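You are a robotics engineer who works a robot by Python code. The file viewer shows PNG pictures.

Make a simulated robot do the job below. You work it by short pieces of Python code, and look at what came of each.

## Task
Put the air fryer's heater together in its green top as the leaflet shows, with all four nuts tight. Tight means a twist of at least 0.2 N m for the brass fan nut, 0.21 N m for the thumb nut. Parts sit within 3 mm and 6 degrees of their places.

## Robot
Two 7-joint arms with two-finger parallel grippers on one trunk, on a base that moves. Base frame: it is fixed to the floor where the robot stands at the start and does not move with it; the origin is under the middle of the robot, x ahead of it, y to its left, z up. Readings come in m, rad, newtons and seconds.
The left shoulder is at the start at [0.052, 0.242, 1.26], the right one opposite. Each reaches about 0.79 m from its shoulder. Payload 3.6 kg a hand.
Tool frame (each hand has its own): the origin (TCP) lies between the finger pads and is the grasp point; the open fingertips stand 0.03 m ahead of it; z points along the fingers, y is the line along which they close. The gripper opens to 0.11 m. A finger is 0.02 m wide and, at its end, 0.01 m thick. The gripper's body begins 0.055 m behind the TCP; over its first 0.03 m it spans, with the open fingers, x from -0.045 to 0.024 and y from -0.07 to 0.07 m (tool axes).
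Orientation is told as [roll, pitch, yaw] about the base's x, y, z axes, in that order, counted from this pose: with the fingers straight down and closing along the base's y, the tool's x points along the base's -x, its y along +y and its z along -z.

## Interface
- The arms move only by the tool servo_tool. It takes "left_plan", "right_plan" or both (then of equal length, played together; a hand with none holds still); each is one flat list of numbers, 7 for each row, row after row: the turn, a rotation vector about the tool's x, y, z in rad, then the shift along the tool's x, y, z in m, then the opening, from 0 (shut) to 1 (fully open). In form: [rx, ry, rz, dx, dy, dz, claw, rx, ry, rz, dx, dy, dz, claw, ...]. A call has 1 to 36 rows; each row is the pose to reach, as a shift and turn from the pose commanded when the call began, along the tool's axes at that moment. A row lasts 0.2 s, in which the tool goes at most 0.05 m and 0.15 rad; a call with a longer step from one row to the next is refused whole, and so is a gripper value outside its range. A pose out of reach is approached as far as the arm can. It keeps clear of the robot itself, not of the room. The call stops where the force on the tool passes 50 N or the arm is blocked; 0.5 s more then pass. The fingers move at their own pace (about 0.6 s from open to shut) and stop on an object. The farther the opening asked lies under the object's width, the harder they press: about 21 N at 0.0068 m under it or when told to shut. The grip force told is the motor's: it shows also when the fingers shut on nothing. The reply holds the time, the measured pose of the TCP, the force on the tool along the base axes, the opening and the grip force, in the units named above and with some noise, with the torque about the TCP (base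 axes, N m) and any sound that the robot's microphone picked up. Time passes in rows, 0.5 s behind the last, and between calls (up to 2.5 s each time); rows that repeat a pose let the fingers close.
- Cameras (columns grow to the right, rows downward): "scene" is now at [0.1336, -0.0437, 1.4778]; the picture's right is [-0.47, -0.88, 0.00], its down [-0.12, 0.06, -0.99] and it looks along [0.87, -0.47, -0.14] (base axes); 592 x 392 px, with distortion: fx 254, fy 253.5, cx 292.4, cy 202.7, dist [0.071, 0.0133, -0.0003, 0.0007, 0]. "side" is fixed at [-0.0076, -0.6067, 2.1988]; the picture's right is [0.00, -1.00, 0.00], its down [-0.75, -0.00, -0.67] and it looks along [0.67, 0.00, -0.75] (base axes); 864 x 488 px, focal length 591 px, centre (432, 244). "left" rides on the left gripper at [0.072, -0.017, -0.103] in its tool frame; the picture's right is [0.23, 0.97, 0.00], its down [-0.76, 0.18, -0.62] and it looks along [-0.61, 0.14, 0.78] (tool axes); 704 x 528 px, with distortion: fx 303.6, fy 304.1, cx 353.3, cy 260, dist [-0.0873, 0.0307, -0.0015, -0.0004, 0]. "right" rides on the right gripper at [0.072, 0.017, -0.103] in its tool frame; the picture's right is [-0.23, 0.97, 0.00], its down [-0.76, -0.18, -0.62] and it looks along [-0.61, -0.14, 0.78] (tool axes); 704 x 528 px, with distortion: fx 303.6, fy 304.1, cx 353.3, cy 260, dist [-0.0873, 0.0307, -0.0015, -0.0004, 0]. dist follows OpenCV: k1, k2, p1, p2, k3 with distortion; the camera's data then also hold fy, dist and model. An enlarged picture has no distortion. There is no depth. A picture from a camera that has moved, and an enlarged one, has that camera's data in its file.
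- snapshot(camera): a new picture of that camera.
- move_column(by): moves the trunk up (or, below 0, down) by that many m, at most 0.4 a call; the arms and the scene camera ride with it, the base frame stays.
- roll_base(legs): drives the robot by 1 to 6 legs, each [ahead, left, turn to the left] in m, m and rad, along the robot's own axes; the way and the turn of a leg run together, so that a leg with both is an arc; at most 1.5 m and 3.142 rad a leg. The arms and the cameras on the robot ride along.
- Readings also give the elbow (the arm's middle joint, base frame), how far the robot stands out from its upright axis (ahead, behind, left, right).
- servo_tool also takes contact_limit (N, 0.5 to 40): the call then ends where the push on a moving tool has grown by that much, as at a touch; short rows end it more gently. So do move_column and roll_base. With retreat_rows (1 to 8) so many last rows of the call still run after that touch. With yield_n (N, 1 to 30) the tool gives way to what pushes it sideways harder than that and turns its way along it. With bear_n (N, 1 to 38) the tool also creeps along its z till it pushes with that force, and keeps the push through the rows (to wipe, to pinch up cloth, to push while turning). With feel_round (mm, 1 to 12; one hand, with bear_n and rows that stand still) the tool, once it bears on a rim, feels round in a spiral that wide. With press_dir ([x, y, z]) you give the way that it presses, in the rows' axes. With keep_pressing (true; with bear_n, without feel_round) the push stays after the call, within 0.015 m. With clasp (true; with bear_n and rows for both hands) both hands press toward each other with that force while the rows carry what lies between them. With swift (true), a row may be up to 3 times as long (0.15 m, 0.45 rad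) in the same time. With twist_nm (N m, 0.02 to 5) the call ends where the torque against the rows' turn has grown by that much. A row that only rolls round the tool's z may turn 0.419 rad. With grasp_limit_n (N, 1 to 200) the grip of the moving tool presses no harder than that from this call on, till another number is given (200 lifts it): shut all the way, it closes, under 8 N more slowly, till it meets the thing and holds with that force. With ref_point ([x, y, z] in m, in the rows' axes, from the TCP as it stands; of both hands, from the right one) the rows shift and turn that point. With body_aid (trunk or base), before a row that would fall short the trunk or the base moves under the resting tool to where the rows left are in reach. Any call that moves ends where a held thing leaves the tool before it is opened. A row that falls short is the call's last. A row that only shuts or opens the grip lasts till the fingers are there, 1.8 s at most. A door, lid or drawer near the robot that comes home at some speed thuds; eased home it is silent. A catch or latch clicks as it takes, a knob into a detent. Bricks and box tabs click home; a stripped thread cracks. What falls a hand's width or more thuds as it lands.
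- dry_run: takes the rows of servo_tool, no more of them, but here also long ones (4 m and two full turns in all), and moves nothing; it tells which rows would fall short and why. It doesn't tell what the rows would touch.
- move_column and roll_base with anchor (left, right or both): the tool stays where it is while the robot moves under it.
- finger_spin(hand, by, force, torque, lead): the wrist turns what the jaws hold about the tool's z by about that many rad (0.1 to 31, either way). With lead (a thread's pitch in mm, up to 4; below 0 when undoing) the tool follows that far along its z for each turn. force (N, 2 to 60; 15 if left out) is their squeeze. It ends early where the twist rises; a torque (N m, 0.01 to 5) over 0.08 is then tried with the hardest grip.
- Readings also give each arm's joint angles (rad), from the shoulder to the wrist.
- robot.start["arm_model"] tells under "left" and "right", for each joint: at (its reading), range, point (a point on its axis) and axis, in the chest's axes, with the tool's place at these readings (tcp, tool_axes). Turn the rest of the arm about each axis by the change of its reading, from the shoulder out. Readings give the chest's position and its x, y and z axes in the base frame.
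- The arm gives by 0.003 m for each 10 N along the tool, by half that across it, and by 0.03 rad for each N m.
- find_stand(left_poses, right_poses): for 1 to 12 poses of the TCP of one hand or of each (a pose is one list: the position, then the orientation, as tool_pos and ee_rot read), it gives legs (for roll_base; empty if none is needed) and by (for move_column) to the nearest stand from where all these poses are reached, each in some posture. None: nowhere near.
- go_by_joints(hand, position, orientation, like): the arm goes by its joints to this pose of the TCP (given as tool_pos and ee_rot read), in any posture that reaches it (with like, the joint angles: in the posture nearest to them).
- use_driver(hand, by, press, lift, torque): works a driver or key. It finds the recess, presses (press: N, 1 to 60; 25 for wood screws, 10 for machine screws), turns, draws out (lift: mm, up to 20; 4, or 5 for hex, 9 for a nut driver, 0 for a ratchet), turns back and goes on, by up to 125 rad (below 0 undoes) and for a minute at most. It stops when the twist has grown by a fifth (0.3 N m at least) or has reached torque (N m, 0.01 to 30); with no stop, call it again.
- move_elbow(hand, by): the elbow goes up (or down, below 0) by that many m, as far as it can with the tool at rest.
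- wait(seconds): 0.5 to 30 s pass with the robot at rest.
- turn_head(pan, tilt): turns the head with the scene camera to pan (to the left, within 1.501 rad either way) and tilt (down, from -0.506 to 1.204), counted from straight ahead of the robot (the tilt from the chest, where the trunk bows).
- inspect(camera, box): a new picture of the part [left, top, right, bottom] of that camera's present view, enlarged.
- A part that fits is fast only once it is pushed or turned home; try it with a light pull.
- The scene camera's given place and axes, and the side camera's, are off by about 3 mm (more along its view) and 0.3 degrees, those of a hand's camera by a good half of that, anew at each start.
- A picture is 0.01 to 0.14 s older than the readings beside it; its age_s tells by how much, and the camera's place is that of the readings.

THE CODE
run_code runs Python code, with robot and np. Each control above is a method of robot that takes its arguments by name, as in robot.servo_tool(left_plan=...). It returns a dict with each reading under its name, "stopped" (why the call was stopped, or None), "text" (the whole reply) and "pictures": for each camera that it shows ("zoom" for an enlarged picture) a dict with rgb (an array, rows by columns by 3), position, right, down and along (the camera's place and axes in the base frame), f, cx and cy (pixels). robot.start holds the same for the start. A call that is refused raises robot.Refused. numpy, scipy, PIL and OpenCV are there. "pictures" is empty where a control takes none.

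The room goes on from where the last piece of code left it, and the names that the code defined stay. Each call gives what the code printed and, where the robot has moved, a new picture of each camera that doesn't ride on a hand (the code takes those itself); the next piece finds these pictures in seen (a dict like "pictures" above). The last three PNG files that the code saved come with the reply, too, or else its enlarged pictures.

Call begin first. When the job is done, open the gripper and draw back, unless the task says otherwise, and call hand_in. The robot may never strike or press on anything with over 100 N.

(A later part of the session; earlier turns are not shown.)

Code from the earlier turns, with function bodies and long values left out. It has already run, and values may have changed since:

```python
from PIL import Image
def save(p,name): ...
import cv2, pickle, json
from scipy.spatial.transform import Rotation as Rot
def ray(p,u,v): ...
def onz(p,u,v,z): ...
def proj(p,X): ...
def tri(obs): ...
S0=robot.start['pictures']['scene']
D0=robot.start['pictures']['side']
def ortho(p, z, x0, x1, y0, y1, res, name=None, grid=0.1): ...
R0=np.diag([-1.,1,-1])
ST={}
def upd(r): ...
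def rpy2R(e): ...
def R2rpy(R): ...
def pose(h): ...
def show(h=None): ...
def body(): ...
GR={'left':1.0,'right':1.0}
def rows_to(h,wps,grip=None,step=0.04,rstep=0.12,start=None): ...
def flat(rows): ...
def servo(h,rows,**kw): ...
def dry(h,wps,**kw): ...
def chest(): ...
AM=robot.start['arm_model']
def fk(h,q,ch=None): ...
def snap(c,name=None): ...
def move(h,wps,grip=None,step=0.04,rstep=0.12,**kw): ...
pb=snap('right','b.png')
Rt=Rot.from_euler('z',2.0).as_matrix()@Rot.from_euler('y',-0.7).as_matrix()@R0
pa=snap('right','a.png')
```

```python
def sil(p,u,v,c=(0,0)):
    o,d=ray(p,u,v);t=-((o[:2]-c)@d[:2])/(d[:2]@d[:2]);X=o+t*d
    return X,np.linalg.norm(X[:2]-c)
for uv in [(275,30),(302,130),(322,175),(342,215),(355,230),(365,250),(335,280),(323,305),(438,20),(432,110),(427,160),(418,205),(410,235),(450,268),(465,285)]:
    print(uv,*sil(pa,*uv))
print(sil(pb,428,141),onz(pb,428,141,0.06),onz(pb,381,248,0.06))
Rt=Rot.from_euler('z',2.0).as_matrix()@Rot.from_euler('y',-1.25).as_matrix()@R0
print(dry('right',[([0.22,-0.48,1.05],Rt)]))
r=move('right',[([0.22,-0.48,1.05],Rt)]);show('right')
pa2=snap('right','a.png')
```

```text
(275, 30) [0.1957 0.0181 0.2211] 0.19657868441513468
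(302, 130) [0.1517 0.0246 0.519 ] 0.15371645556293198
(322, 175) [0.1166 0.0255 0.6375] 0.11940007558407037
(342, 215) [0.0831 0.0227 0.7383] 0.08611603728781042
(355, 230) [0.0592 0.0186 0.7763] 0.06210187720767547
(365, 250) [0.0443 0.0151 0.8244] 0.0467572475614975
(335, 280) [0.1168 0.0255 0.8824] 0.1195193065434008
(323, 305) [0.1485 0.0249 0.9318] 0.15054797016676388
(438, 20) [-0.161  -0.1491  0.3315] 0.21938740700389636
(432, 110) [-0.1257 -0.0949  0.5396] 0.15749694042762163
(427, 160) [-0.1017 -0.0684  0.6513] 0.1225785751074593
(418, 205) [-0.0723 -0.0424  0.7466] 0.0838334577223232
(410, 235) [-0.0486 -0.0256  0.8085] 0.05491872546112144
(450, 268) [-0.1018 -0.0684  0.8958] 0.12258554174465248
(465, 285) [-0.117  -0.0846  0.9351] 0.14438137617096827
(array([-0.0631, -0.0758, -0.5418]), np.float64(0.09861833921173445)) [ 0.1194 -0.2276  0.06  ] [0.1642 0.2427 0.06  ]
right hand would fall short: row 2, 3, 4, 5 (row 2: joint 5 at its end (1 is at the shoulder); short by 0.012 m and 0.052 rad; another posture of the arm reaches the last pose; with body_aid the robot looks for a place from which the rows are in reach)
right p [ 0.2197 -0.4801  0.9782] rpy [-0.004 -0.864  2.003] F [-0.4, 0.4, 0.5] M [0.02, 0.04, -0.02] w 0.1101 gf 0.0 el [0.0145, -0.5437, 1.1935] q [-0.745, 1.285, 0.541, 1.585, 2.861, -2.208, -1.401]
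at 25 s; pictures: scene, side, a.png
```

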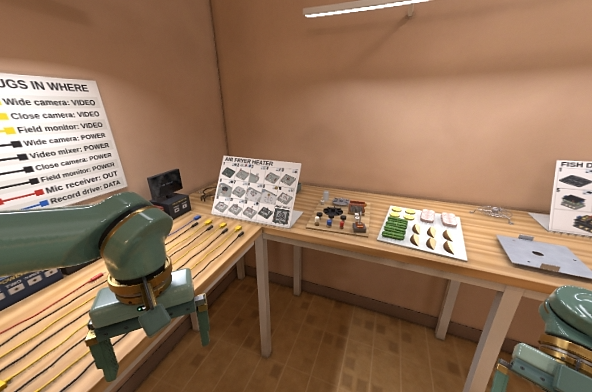

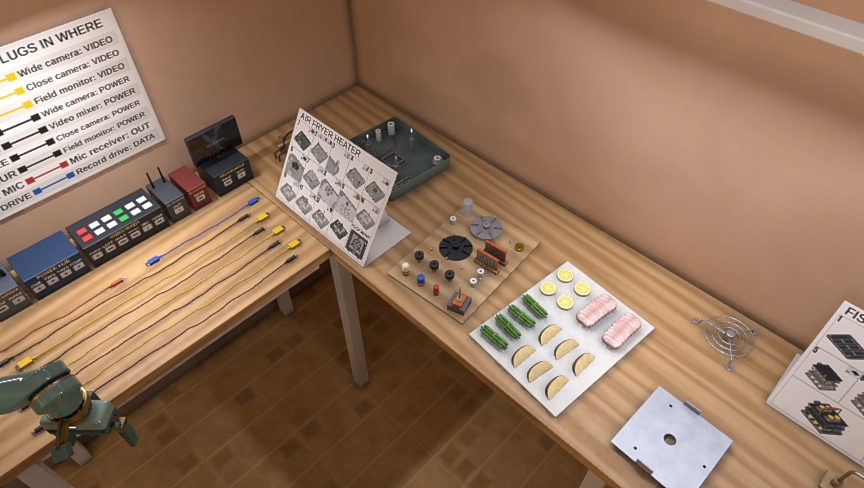

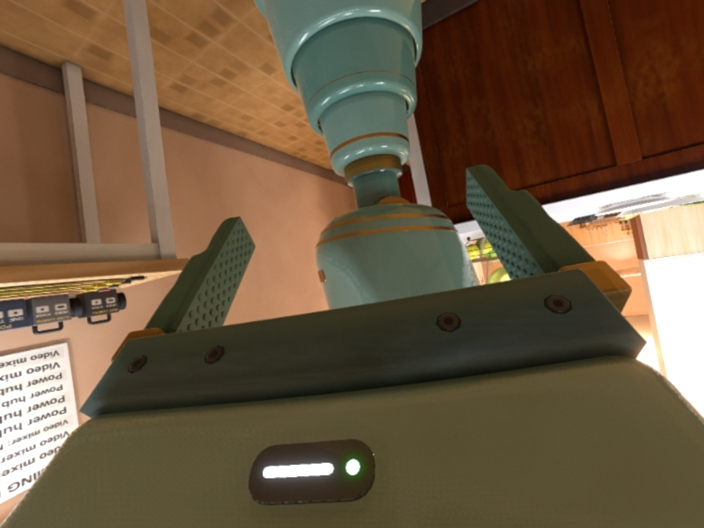

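```python
TH=-0.762
O=np.array([1.118,-0.311,0.])
RB=Rot.from_euler('z',TH).as_matrix()
def W(a,l=None,z=None):
    v=np.array(a,float) if l is None else np.array([a,l,z],float)
    return O+v@RB.T
def B(p): return (np.array(p,float)-O)@RB
def RD(yaw,pitch=0,roll=0):  # orientation in bench frame
    return RB@Rot.from_euler('xyz',[roll,pitch,yaw]).as_matrix()@R0
def Brpy(R): return Rot.from_matrix(RB.T@R@R0).as_euler('xyz')
RNG=np.array(AM['left']['range'])
def ik(h,p,R,q0,ch=None,iters=60,elbow_up=0.0):
    q=np.array(q0,float)
    for it in range(iters):
        t,Rt,pts,ax=fk(h,q,ch)
        e=np.r_[p-t,Rot.from_matrix(R@Rt.T).as_rotvec()*0.3]
        if np.linalg.norm(e)<2e-4: return q,True
        J=np.vstack([np.cross(ax,t-pts).T,ax.T*0.3])
        dq=J.T@np.linalg.solve(J@J.T+1e-4*np.eye(6),e)
        m=np.abs(dq).max()
        if m>0.4:dq*=0.4/m
        q=np.clip(q+dq,RNG[:,0]+0.02,RNG[:,1]-0.02)
    return q,False
def margin(q): return np.minimum(q-RNG[:,0],RNG[:,1]-q).min()
def iks(h,p,R,ch=None,n=40,seed=0):
    rs=np.random.RandomState(seed);out=[]
    for i in range(n):
        q,ok=ik(h,p,R,rs.uniform(RNG[:,0],RNG[:,1]),ch,40)
        if ok: out.append((q,fk(h,q,ch)[2]))
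    return out
def chest_at(a,l,hd,z=1.38,bow=0.03):
    Rz=Rot.from_euler('z',TH+hd).as_matrix()
    return W(a,l,z)+Rz@np.array([0.36*np.sin(bow),0,0]),Rz@Rot.from_euler('y',bow).as_matrix()
r=move('right',[([0.30,-0.36,1.15],rpy2R([0,0,0.6]))]);show('right')
r=upd(robot.move_column(by=0.2));body();show()
ch=chest_at(-0.17,-0.22,-0.3,1.36)
for yaw in [0,1.57,3.14,-1.57]:
    print('yaw',yaw)
    s=iks('left',W(0.39,0.175,0.95),RD(yaw),ch,30)
    for q,pts in sorted(s,key=lambda x:-x[1][3][2])[:6]: print(q,'el',B(pts[3]),round(margin(q),2))
```

```text
right p [ 0.3005 -0.3579  1.1483] rpy [-0.005 -0.007  0.606] F [0.1, -0.4, -0.6] M [-0.01, 0.0, -0.02] w 0.1101 gf 0.1 el [0.0933, -0.5534, 1.2795] q [-0.873, 1.625, 1.265, 2.354, 2.574, -2.19, 1.021]
base [0.001, 0.0007, 0.002] chest [0.0046, -0.0009, 1.4638] [0.9999, 0.0, -0.0108] travel [-0.575, 0.188] out [0.531, 0.326, 0.351, 0.601] t 31.2
left p [0.4742 0.0388 1.3082] rpy [ 0.001  0.001 -0.001] F [0.3, 0.2, 0.5] M [0.03, 0.01, 0.01] w 0.11 gf 0.2 el [0.3209, 0.2799, 1.5584] q [1.918, 0.206, -1.951, 1.417, -1.66, 1.593, -2.513]
right p [ 0.3018 -0.3591  1.3479] rpy [-0.003 -0.007  0.606] F [0.3, 0.1, -0.9] M [-0.01, 0.0, 0.0] w 0.1101 gf 0.0 el [0.0689, -0.5231, 1.5945] q [-0.103, 2.009, 0.176, 2.26, 2.41, -1.588, 0.576]
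yaw 0
[ 1.6197  0.9984 -2.5293  1.1318  2.3429 -0.8804  0.4211] el [0.1805 0.1898 1.3393] 0.04
[1.5775 0.2804 2.4332 1.131  0.8908 0.9394 1.9472] el [0.2421 0.0151 1.3307] 0.13
[ 0.7788  1.1005 -1.0644  1.1313  1.765  -1.4255  0.6857] el [0.1258 0.2208 1.2491] 1.1
[1.2498 0.0741 1.8367 1.1309 1.3887 1.441  1.7339] el [ 0.2202 -0.034   1.2462] 0.48
[ 1.167   0.057   1.702   1.1319 -0.7553 -1.5518 -0.5106] el [ 0.2112 -0.0359  1.2259] 0.46
[ 0.8585  0.0945  1.2007  1.1312 -0.1045 -1.9232 -0.1543] el [ 0.1707 -0.0131  1.1591] 0.5
yaw 1.57
[ 1.6264  0.9926 -2.5456  1.1313 -1.2443  0.8734 -1.6169] el [0.1815 0.1886 1.3403] 0.02
[ 1.6249  0.994  -2.542   1.1314 -1.2484  0.875  -1.6159] el [0.1812 0.1889 1.34  ] 0.02
[ 1.5708  1.0318 -2.4172  1.1327 -1.3663  0.9279 -1.5954] el [0.1747 0.1965 1.3325] 0.15
[ 1.5428  1.0464 -2.3593  1.1321 -1.4141  0.9517 -1.5902] el [0.1719 0.1993 1.3289] 0.21
[ 1.5188  1.0573 -2.3117  1.1313 -1.452   0.9713 -1.5874] el [0.1698 0.2015 1.326 ] 0.25
[ 1.3898  0.1303  2.0732  1.1314 -1.2305 -1.2411  0.8987] el [ 0.2329 -0.0225  1.2818] 0.49
yaw 3.14
[ 1.6264  0.9926 -2.5456  1.1312 -1.2442  0.8733 -0.047 ] el [0.1815 0.1886 1.3403] 0.02
[ 1.5214  1.0562 -2.3169  1.1314 -1.4479  0.9691 -0.0177] el [0.17   0.2013 1.3263] 0.25
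[ 1.3358  1.1129 -1.9804  1.1313 -1.68    1.0977 -0.0167] el [0.156  0.2129 1.306 ] 0.59
[ 0.9352  1.1277 -1.3279  1.1312  1.8439 -1.3271 -2.4794] el [0.1339 0.2215 1.2668] 0.52
[ 0.5904  1.0249 -0.7019  1.1312  1.6453 -1.5811 -2.4378] el [0.1147 0.214  1.2206] 0.56
[ 1.1251  0.0533  1.6346  1.1311 -0.6703 -1.6059  2.6694] el [ 0.2063 -0.0354  1.216 ] 0.33
yaw -1.57
[1.6264 0.3415 2.5456 1.1309 0.7497 0.8538 0.4606] el [0.2419 0.0312 1.3429] 0.02
[ 1.5998  1.013  -2.4819  1.1318 -1.307   0.9007  1.5384] el [0.178  0.1927 1.3365] 0.08
[ 0.927   1.1273 -1.3148  1.1323  1.8396 -1.3318 -0.9042] el [0.1334 0.2217 1.266 ] 1.02
[ 0.8664  1.1184 -1.214   1.1314 -2.1063  1.3685  1.4711] el [0.1304 0.2215 1.2593] 0.76
[ 0.8393  1.1139 -1.1686  1.1318 -2.1322  1.3854  1.4629] el [0.1289 0.2214 1.2563] 0.73
[ 0.7715  1.0986 -1.0514  1.1312  1.761  -1.4306 -0.8835] el [0.1254 0.2207 1.2481] 1.1
at 31 s; pictures: scene, side
```

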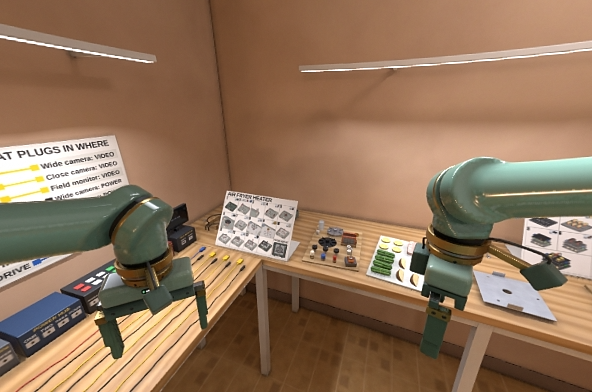

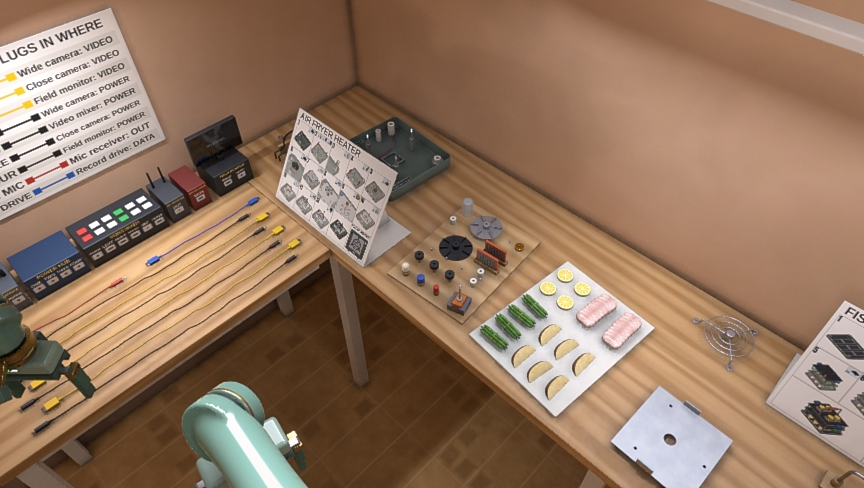

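```python
def basepose():
    x,y,hd=ST['robot x, y, heading'];b=B([x,y,0]);return np.array([b[0],b[1],hd-TH])
def drive(a,l,hd,**kw):
    x,y,h0=ST['robot x, y, heading'];t=W(a,l,0)
    d=np.array([t[0]-x,t[1]-y]);dh=TH+hd-h0
    c,s=np.cos(h0+dh),np.sin(h0+dh)
    legs=[]
    if abs(dh)>0.01: legs.append([0,0,float(dh)])
    else: c,s=np.cos(h0),np.sin(h0)
    if np.linalg.norm(d)>0.003: legs.append([float(c*d[0]+s*d[1]),float(-s*d[0]+c*d[1]),0])
    r=upd(robot.roll_base(legs=legs,**kw))
    print('drive',r['stopped'],basepose());return r
r=drive(-0.45,-0.28,0);body();show()
r=upd(robot.turn_head(pan=0.55,tilt=0.8))
p=snap('scene')
print(proj(p,[[1.4414,-0.2158,1.1767],[1.1842,-0.518,1.1723],[1.3274,-0.1114,0.9248],[1.0602,-0.4131,0.9131]]))
```

```text
drive None [-0.4374 -0.2858 -0.008 ]
base [0.6042, -0.2158, -0.77] chest [0.6072, -0.2167, 1.4628] [0.717, -0.697, -0.0107] travel [-0.576, 0.187] out [0.532, 0.283, 0.35, 0.601] t 40.6
left p [ 0.9724 -0.5153  1.3098] rpy [ 0.001 -0.002 -0.771] F [-0.5, 0.4, -0.1] M [-0.02, 0.0, 0.02] w 0.11 gf 0.0 el [1.031, -0.2372, 1.5542] q [1.92, 0.206, -1.951, 1.414, -1.658, 1.593, -2.515]
right p [ 0.5704 -0.6811  1.3496] rpy [-0.002 -0.003 -0.164] F [0.1, 0.0, -0.1] M [-0.01, -0.03, -0.02] w 0.1101 gf 0.2 el [0.2863, -0.635, 1.5955] q [-0.101, 2.007, 0.176, 2.262, 2.41, -1.59, 0.576]
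[[232.7385 137.6974]
 [351.0682 175.5393]
 [217.1056 220.3362]
 [320.3554 271.0414]]
at 42 s; pictures: scene, side
```

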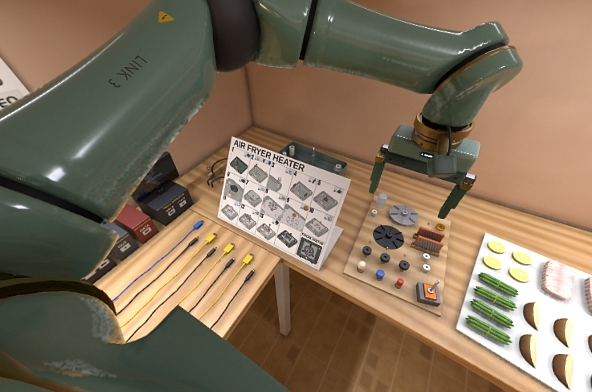

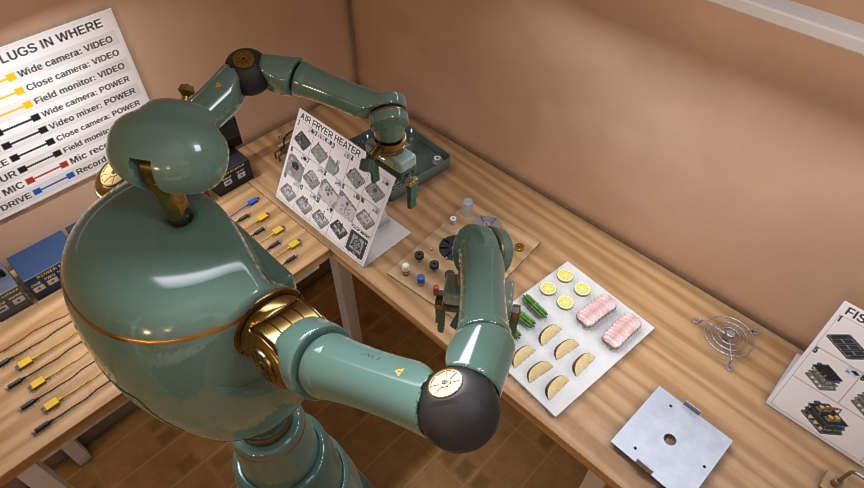

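```python
wp=[(W(-0.10,0.05,1.27),RD(0,-0.4)),(W(-0.09,0.09,1.15),RD(0,-0.7))]
print(dry('left',wp))
r=move('left',wp);show('left')
p=snap('left','a.png')
```

```text
left hand would fall short: row 13 (row 13: joint 3, 5 at its end (1 is at the shoulder); short by 0.032 m and 0.087 rad; another posture of the arm reaches the last pose; with body_aid the robot looks for a place from which the rows are in reach)
left p [ 1.1077 -0.1886  1.1809] rpy [-0.005 -0.612 -0.764] F [0.2, 0.4, 0.0] M [0.01, -0.01, 0.02] w 0.11 gf 0.0 el [1.0181, 0.1566, 1.4443] q [1.923, 1.607, -2.433, 2.391, -2.848, 1.047, -2.26]
at 45 s; pictures: scene, side, a.png
```

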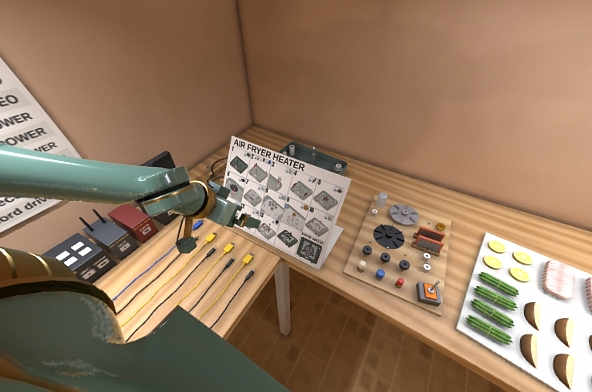

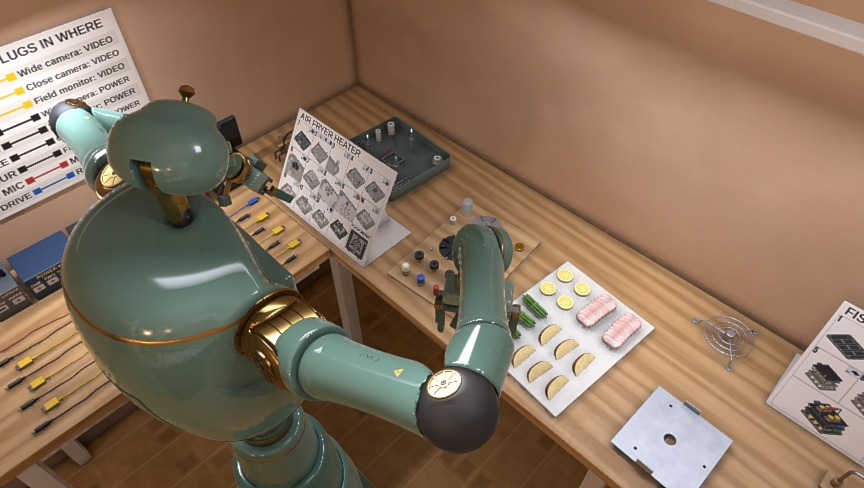

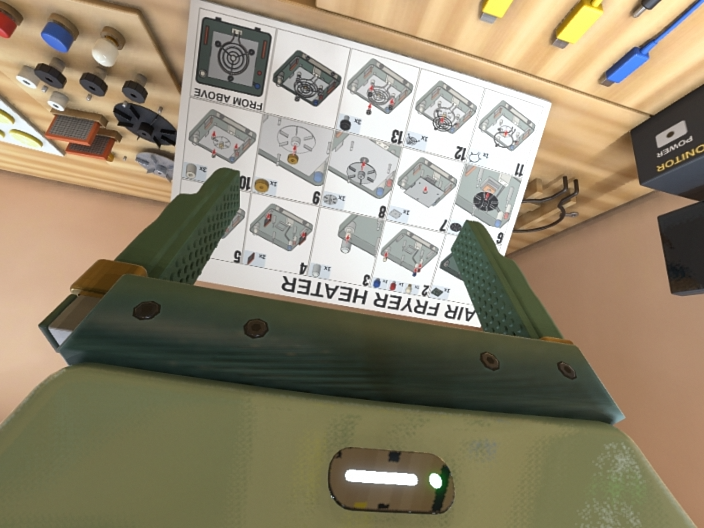

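```python
def zoom(c,box,name=None,flip=False):
    p=robot.inspect(camera=c,box=[float(b) for b in box])['pictures']['zoom']
    if name: Image.fromarray(p['rgb'][::-1,::-1] if flip else p['rgb']).save(name)
    return p
def tile(ps,name,n=2,flip=False):
    ims=[(p['rgb'] if isinstance(p,dict) else p) for p in ps]
    if flip: ims=[i[::-1,::-1] for i in ims]
    H=max(i.shape[0] for i in ims);Wd=max(i.shape[1] for i in ims)
    out=np.zeros((H*((len(ims)+n-1)//n),Wd*n,3),np.uint8)
    for k,i in enumerate(ims): out[(k//n)*H:(k//n)*H+i.shape[0],(k%n)*Wd:(k%n)*Wd+i.shape[1]]=i
    Image.fromarray(out).save(name)
def zc(c,u,v,w=120):
    return zoom(c,[u-w/2,v-w*3/8,u+w/2,v+w*3/8])
tile([zc('left',415,260,110),zc('left',345,245,110),zc('left',280,230,110),zc('left',485,195,110)],'a.png',flip=True)
tile([zc('left',425,190,110),zc('left',360,170,110),zc('left',292,155,110),zc('left',222,140,110)],'b.png',flip=True)
tile([zc('left',505,130,110),zc('left',445,112,110),zc('left',380,92,110),zc('left',308,78,110)],'c.png',flip=True)
Lp=zc('left',235,58,140)
```

```text
at 45 s; pictures: a.png, b.png, c.png
```

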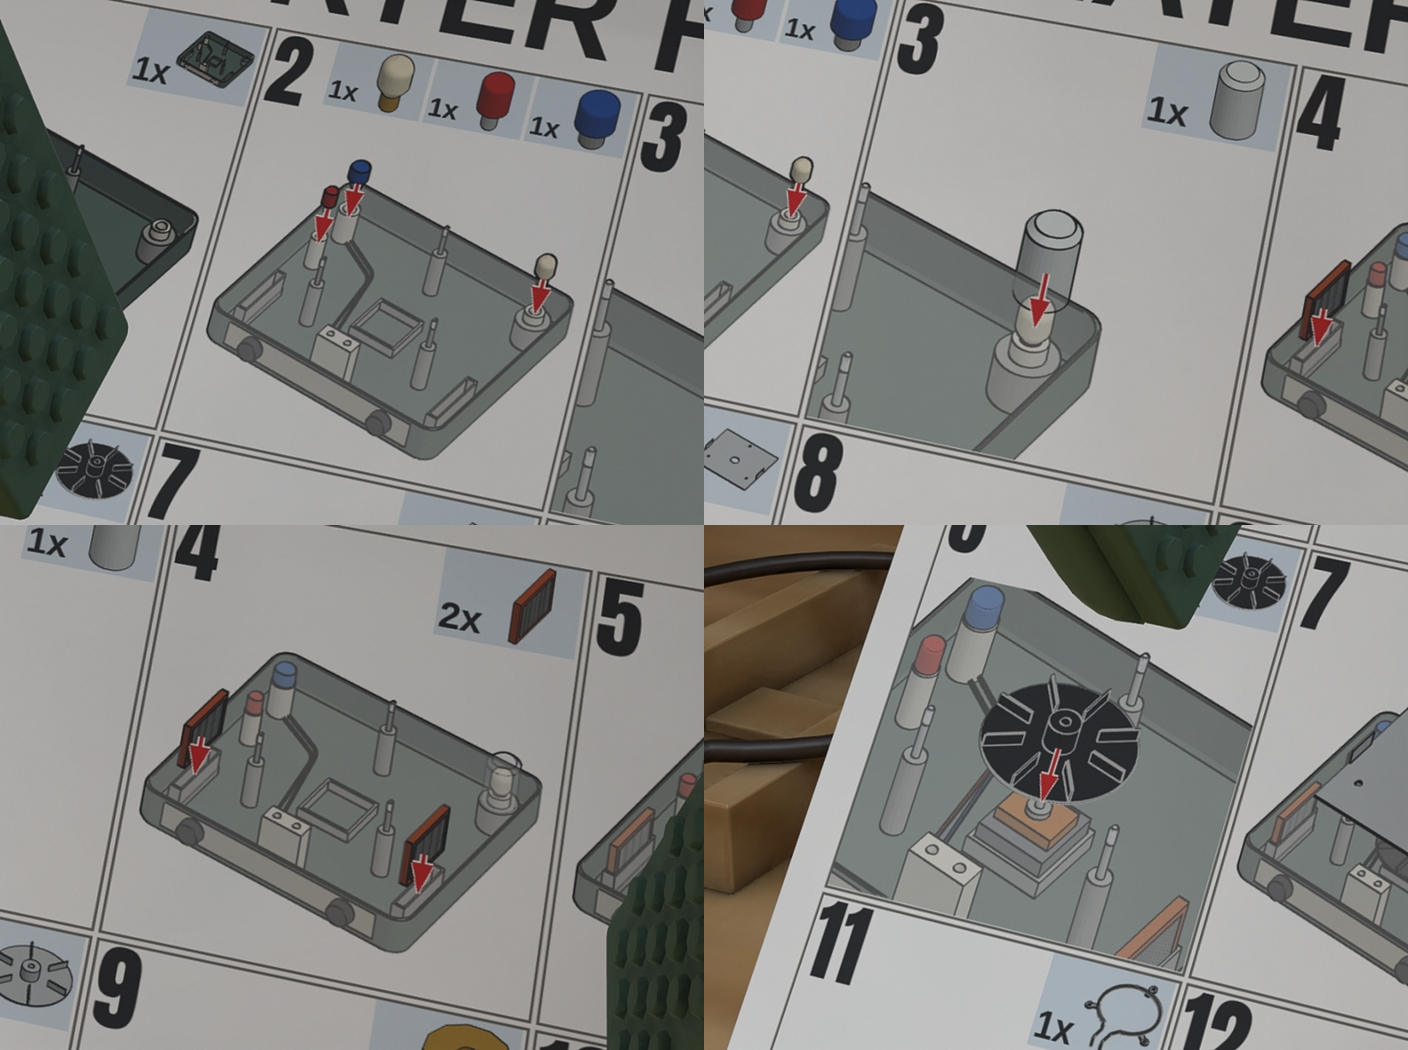

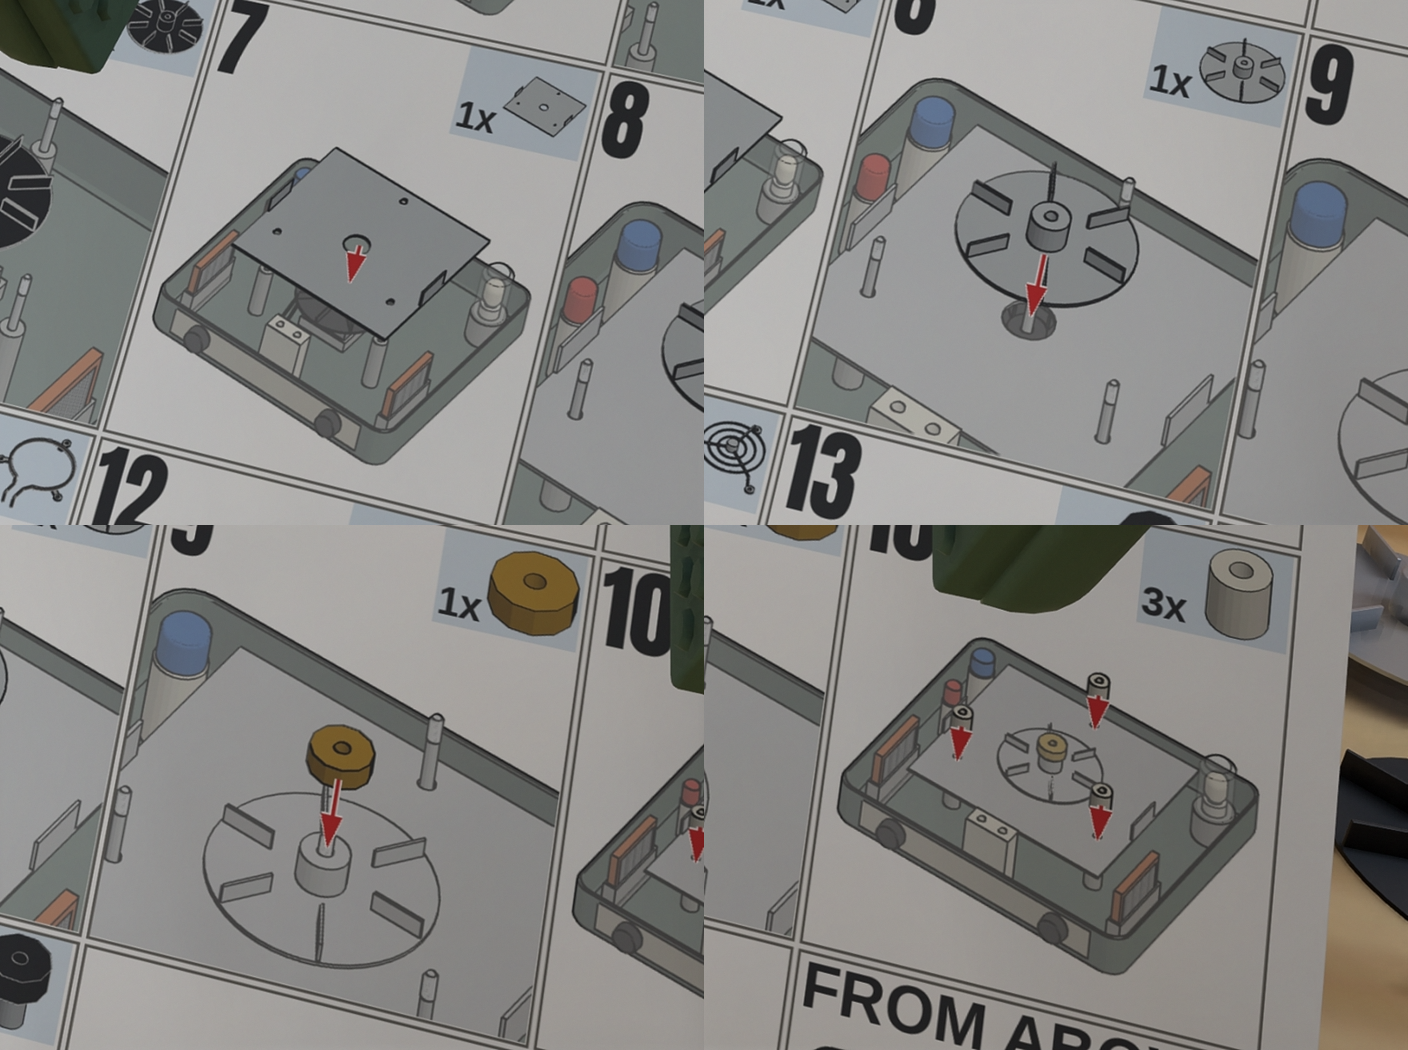

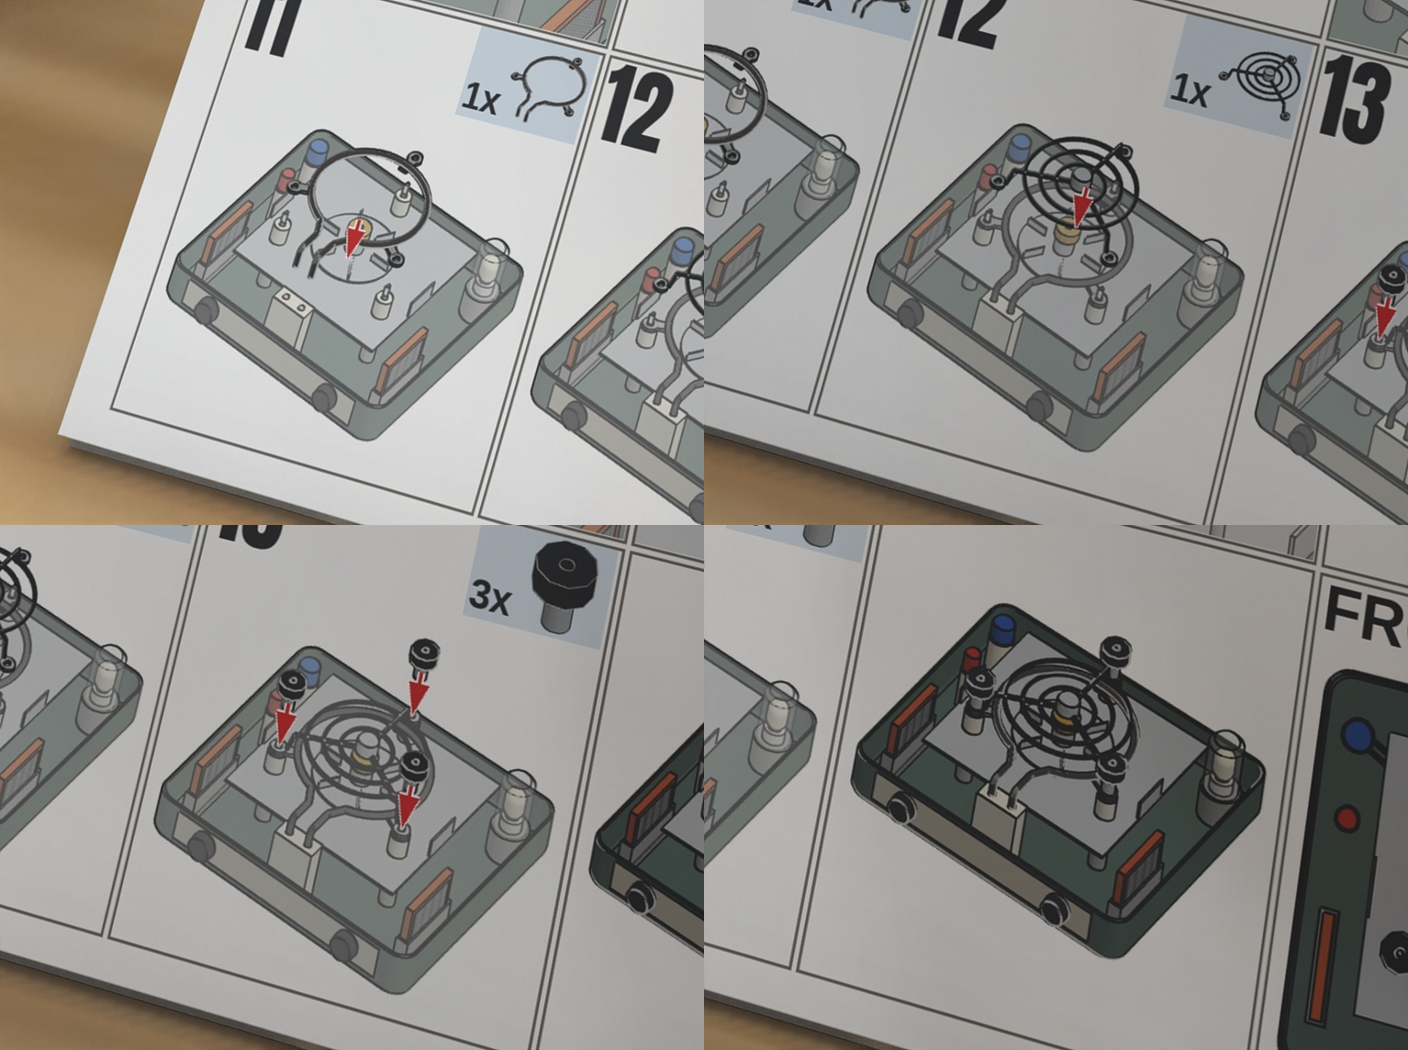

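```python
Image.fromarray(Lp['rgb'][::-1,::-1]).save('a.png')
pL1=p
r=move('left',[(W(-0.09,-0.03,1.22),RD(0,-0.6))]);show('left')
pL2=snap('left','b.png')
zoom('left',[230,130,400,260],'c.png',True)
```

```text
left p [ 1.0965 -0.2002  1.1891] rpy [-0.011 -0.605 -0.76 ] F [0.2, 0.1, -0.8] M [-0.02, -0.01, 0.03] w 0.11 gf 0.0 el [1.0295, 0.1423, 1.4492] q [1.922, 1.553, -2.417, 2.424, -2.861, 1.103, -2.211]
at 46 s; pictures: scene, side, a.png, b.png, c.png
```

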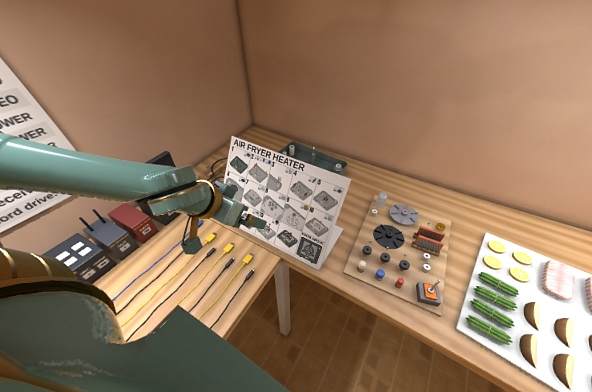

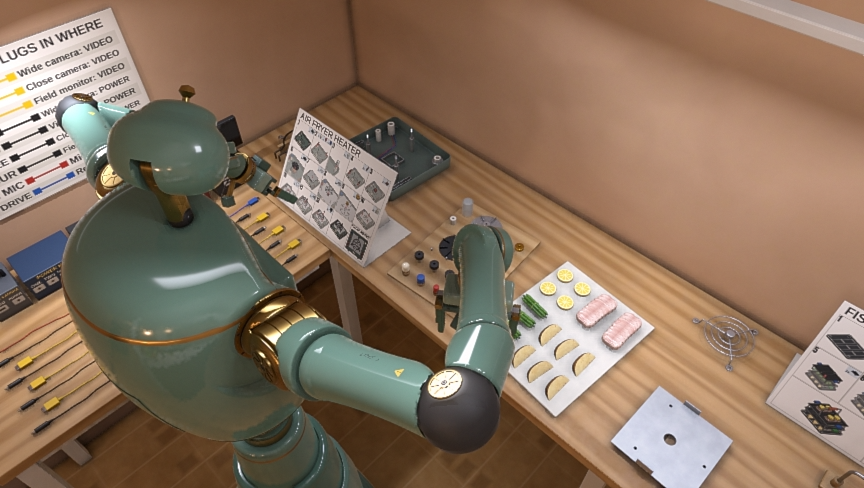

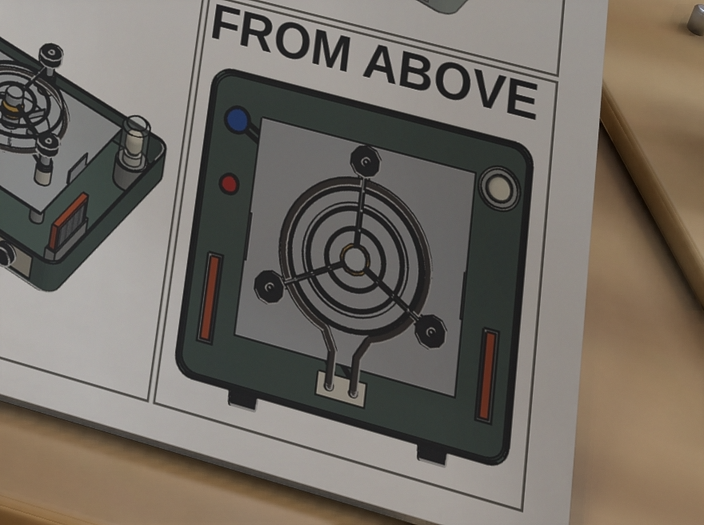

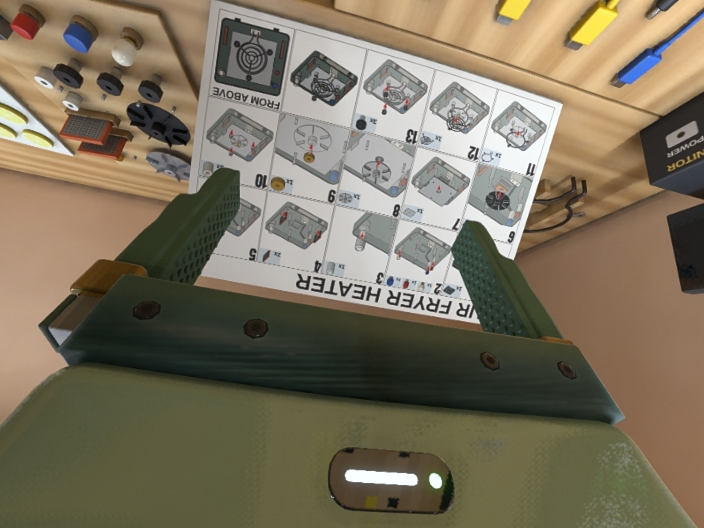

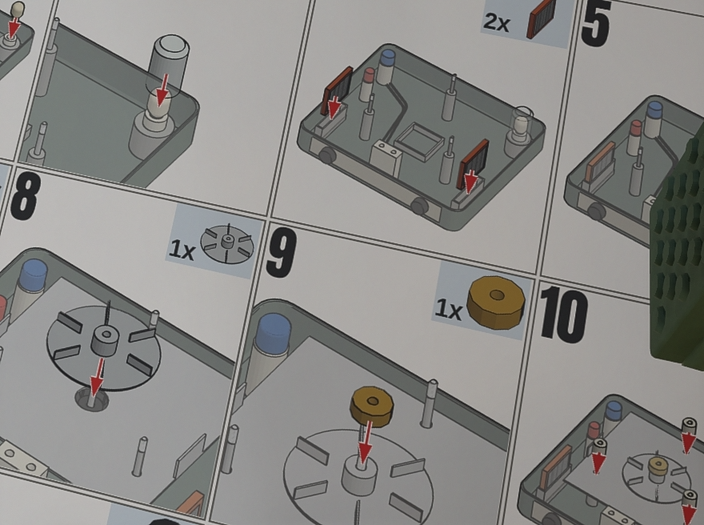

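```python
def move(h,wps,grip=None,step=0.04,rstep=0.12,check=True,**kw):
    rows=rows_to(h,wps,grip,step,rstep)
    if len(rows)>36: raise Exception('too long %d'%len(rows))
    if check:
        t=robot.dry_run(**{h+'_plan':flat(rows)})['text']
        if 'every row is in reach' not in t: raise Exception(t)
    return servo(h,rows,**kw)
zoom('scene',[295,170,355,215],'a.png')
pS1=snap('scene')
for n,a,b in [('TL',(232.5,136),(300,108)),('TR',(351,179),(398,165)),('BL',(217,217),(274,197)),('BR',(319,270),(364,265))]:
    X,e=tri([(pS1,*a),(D0,*b)]);print(n,B(X),e)
r=move('left',[(W(-0.06,0.08,1.32),RD(0,-0.2)),(W(0.05,-0.05,1.32),RD(0.6,0))]);show('left')
```

```text
TL [0.1686 0.2914 1.178 ] [0.0027 0.0027]
TR [ 0.1839 -0.1053  1.1732] [0.0073 0.0073]
BL [0.0263 0.3069 0.9101] [0.0051 0.0051]
BR [ 0.0323 -0.1074  0.9062] [0.0002 0.0002]
left p [ 1.1173 -0.3834  1.3203] rpy [-0.002 -0.003 -0.161] F [-0.6, -0.1, -0.3] M [-0.03, 0.02, -0.02] w 0.11 gf 0.1 el [1.0915, -0.0968, 1.535] q [1.93, 0.707, -1.916, 1.578, -1.852, 1.754, -2.26]
at 49 s; pictures: scene, side, a.png
```

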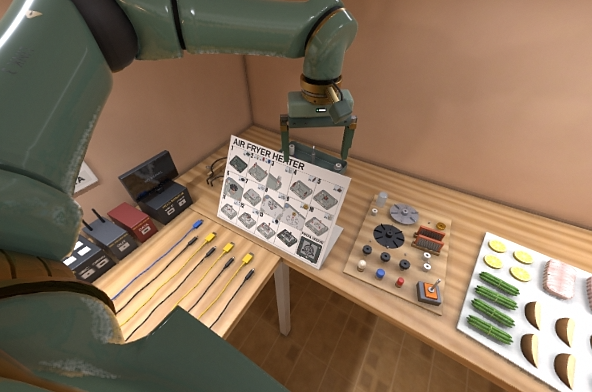

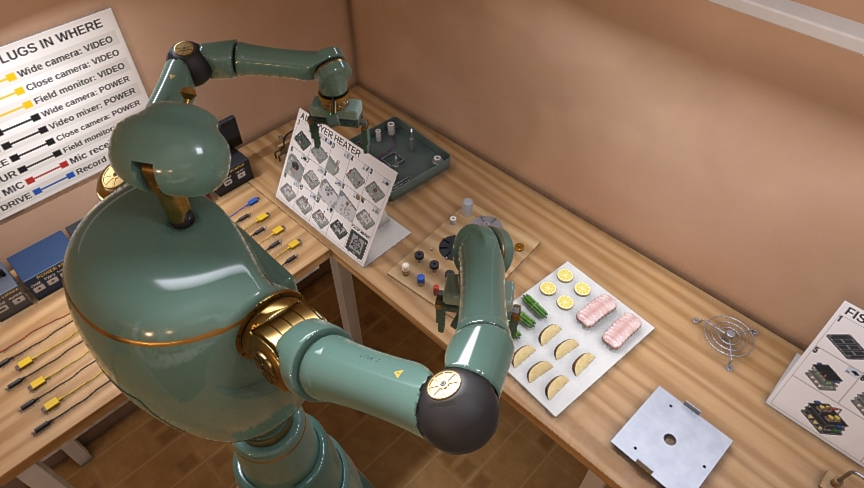

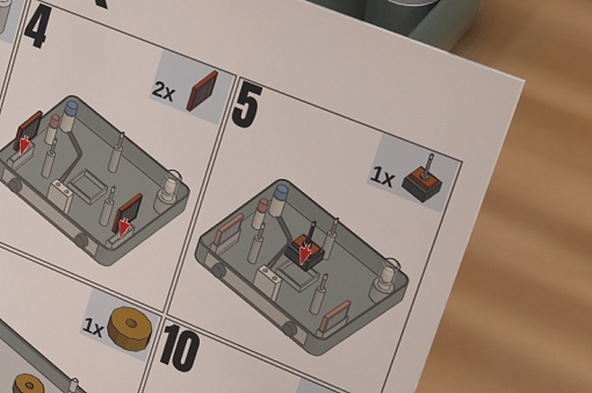

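```python
r=drive(-0.21,-0.25,-0.2);body();show()
r=upd(robot.turn_head(pan=0.55,tilt=0.95))
for h in ['left','right']: print(B(ST[h+'_tool_pos']),B(ST[h+'_elbow']))
pL=snap('left','a.png');pR=snap('right','b.png')
```

```text
drive None [-0.2137 -0.2444 -0.203 ]
base [0.7947, -0.3403, -0.965] chest [0.797, -0.3523, 1.4573] [0.5707, -0.8211, -0.0127] travel [-0.571, 0.192] out [0.539, 0.321, 0.499, 0.6] t 52.2
left p [ 1.2659 -0.6125  1.3209] rpy [-0.004 -0.004 -0.353] F [-0.4, 0.2, -0.8] M [0.01, 0.01, -0.01] w 0.11 gf 0.0 el [1.2953, -0.323, 1.5337] q [1.93, 0.709, -1.915, 1.581, -1.852, 1.752, -2.26]
right p [ 0.6717 -0.7998  1.3494] rpy [-0.003 -0.004 -0.357] F [0.2, -0.6, 0.0] M [-0.01, -0.02, -0.01] w 0.1101 gf 0.1 el [0.4011, -0.6973, 1.5937] q [-0.086, 2.014, 0.176, 2.257, 2.431, -1.602, 0.574]
[ 0.3138 -0.117   1.3202] [0.1377 0.1129 1.5354]
[ 0.0135 -0.6621  1.3486] [-0.2493 -0.7742  1.5925]
at 53 s; pictures: scene, side, a.png, b.png
```

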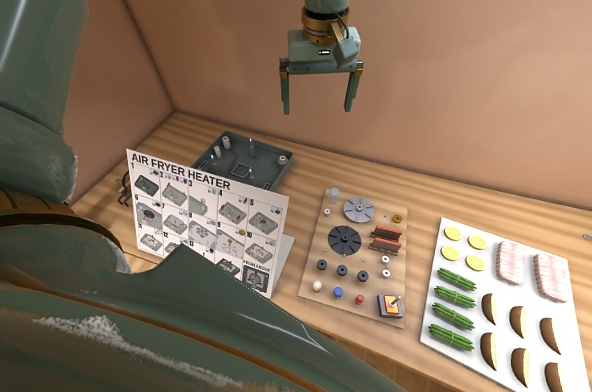

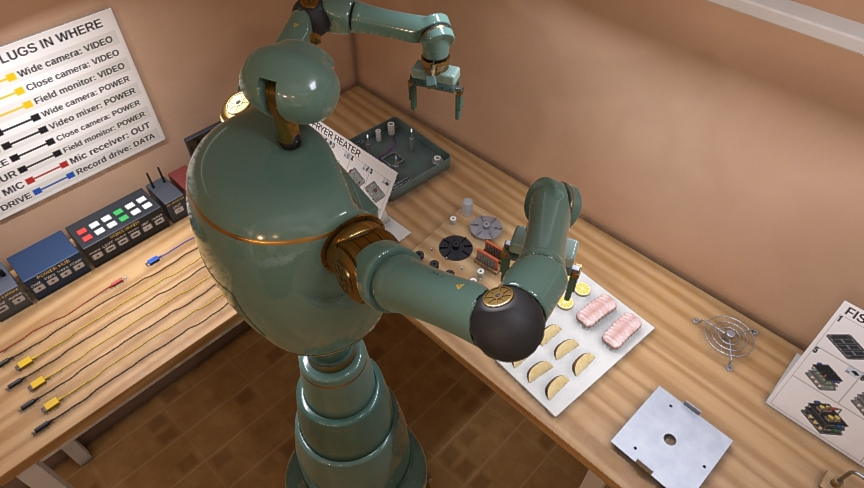

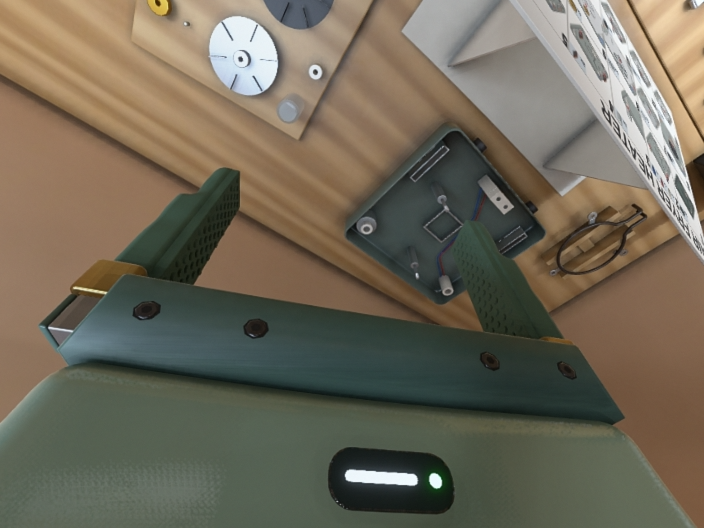

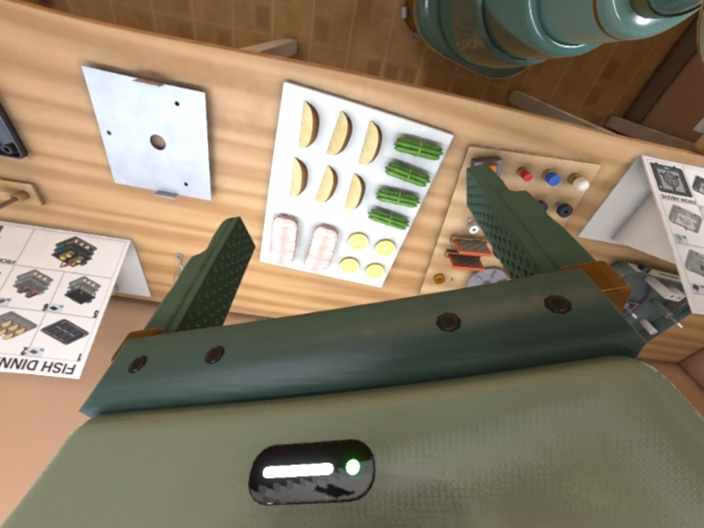

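```python
def borth(p,z,a0,a1,l0,l1,res,name=None,grid=0.05):
    H=int((a1-a0)/res);Wd=int((l1-l0)/res)
    A,L=np.meshgrid(a1-np.arange(H)*res,l1-np.arange(Wd)*res,indexing='ij')
    P=W(np.stack([A.ravel(),L.ravel(),np.full(A.size,z)],1))
    uv=proj(p,P).reshape(H,Wd,2).astype(np.float32)
    im=cv2.remap(p['rgb'],uv[...,0],uv[...,1],cv2.INTER_CUBIC)
    if grid:
        for x in np.arange(np.ceil(a0/grid)*grid,a1,grid):
            r=int(round((a1-x)/res));cv2.line(im,(0,r),(Wd,r),(0,200,200),1);cv2.putText(im,'%.3f'%x,(0,r-2),0,0.4,(255,255,255),1)
        for y in np.arange(np.ceil(l0/grid)*grid,l1,grid):
            c=int(round((l1-y)/res));cv2.line(im,(c,0),(c,H),(0,200,200),1);cv2.putText(im,'%.3f'%y,(c+2,12),0,0.4,(255,255,255),1)
    if name: Image.fromarray(im).save(name)
    return im
r=move('left',[(W(0.34,0.12,1.28),RD(0.0,-0.1))]);show('left')
upd(robot.wait(seconds=0.5))
pL3=snap('left','a.png')
borth(pL3,0.905,0.0,0.65,-0.15,0.6,0.0008,'b.png')
```

```text
Traceback (most recent call last):
  File "code18", line 15, in <module>
    r=move('left',[(W(0.34,0.12,1.28),RD(0.0,-0.1))]);show('left')
  File "code16", line 7, in move
    if 'every row is in reach' not in t: raise Exception(t)
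                                         ^^^^^^^^^^^^^^^^^^
Exception: left hand would fall short: row 7 (row 7: joint 3, 7 at its end (1 is at the shoulder); short by 0.018 m and 0.035 rad; another posture of the arm reaches the last pose; with body_aid the robot looks for a place from which the rows are in reach)
at 53 s; pictures: scene, side
```

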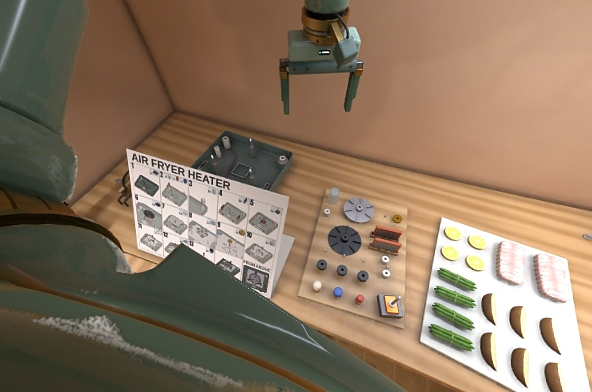

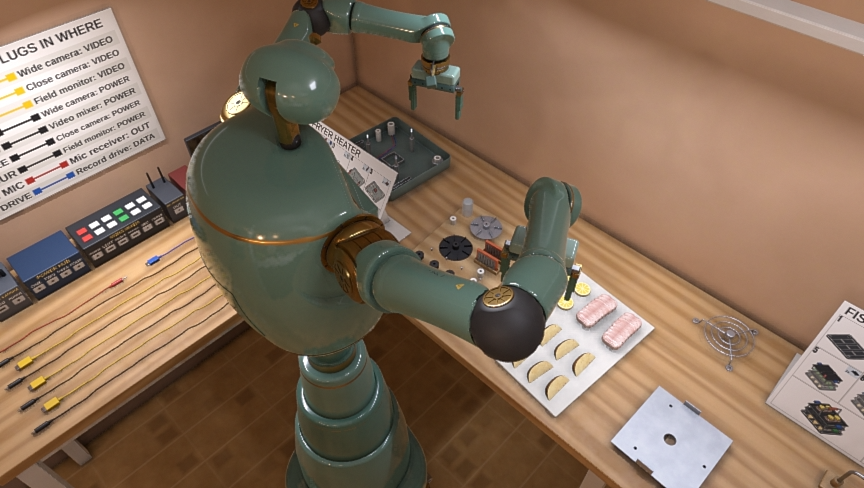

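```python
r=move('left',[(W(0.33,0.10,1.28),RD(0.5,-0.1))]);show('left')
upd(robot.wait(seconds=0.5))
pL3=snap('left','a.png')
borth(pL3,0.905,0.0,0.65,-0.15,0.6,0.0008,'b.png')
```

```text
left p [ 1.4263 -0.4658  1.2801] rpy [ 0.003 -0.103 -0.268] F [0.1, -0.3, 0.5] M [-0.03, 0.01, 0.0] w 0.11 gf 0.1 el [1.3162, -0.1899, 1.4991] q [1.97, 1.154, -2.059, 1.574, -2.012, 1.674, -2.566]
at 55 s; pictures: scene, side, a.png, b.png
```

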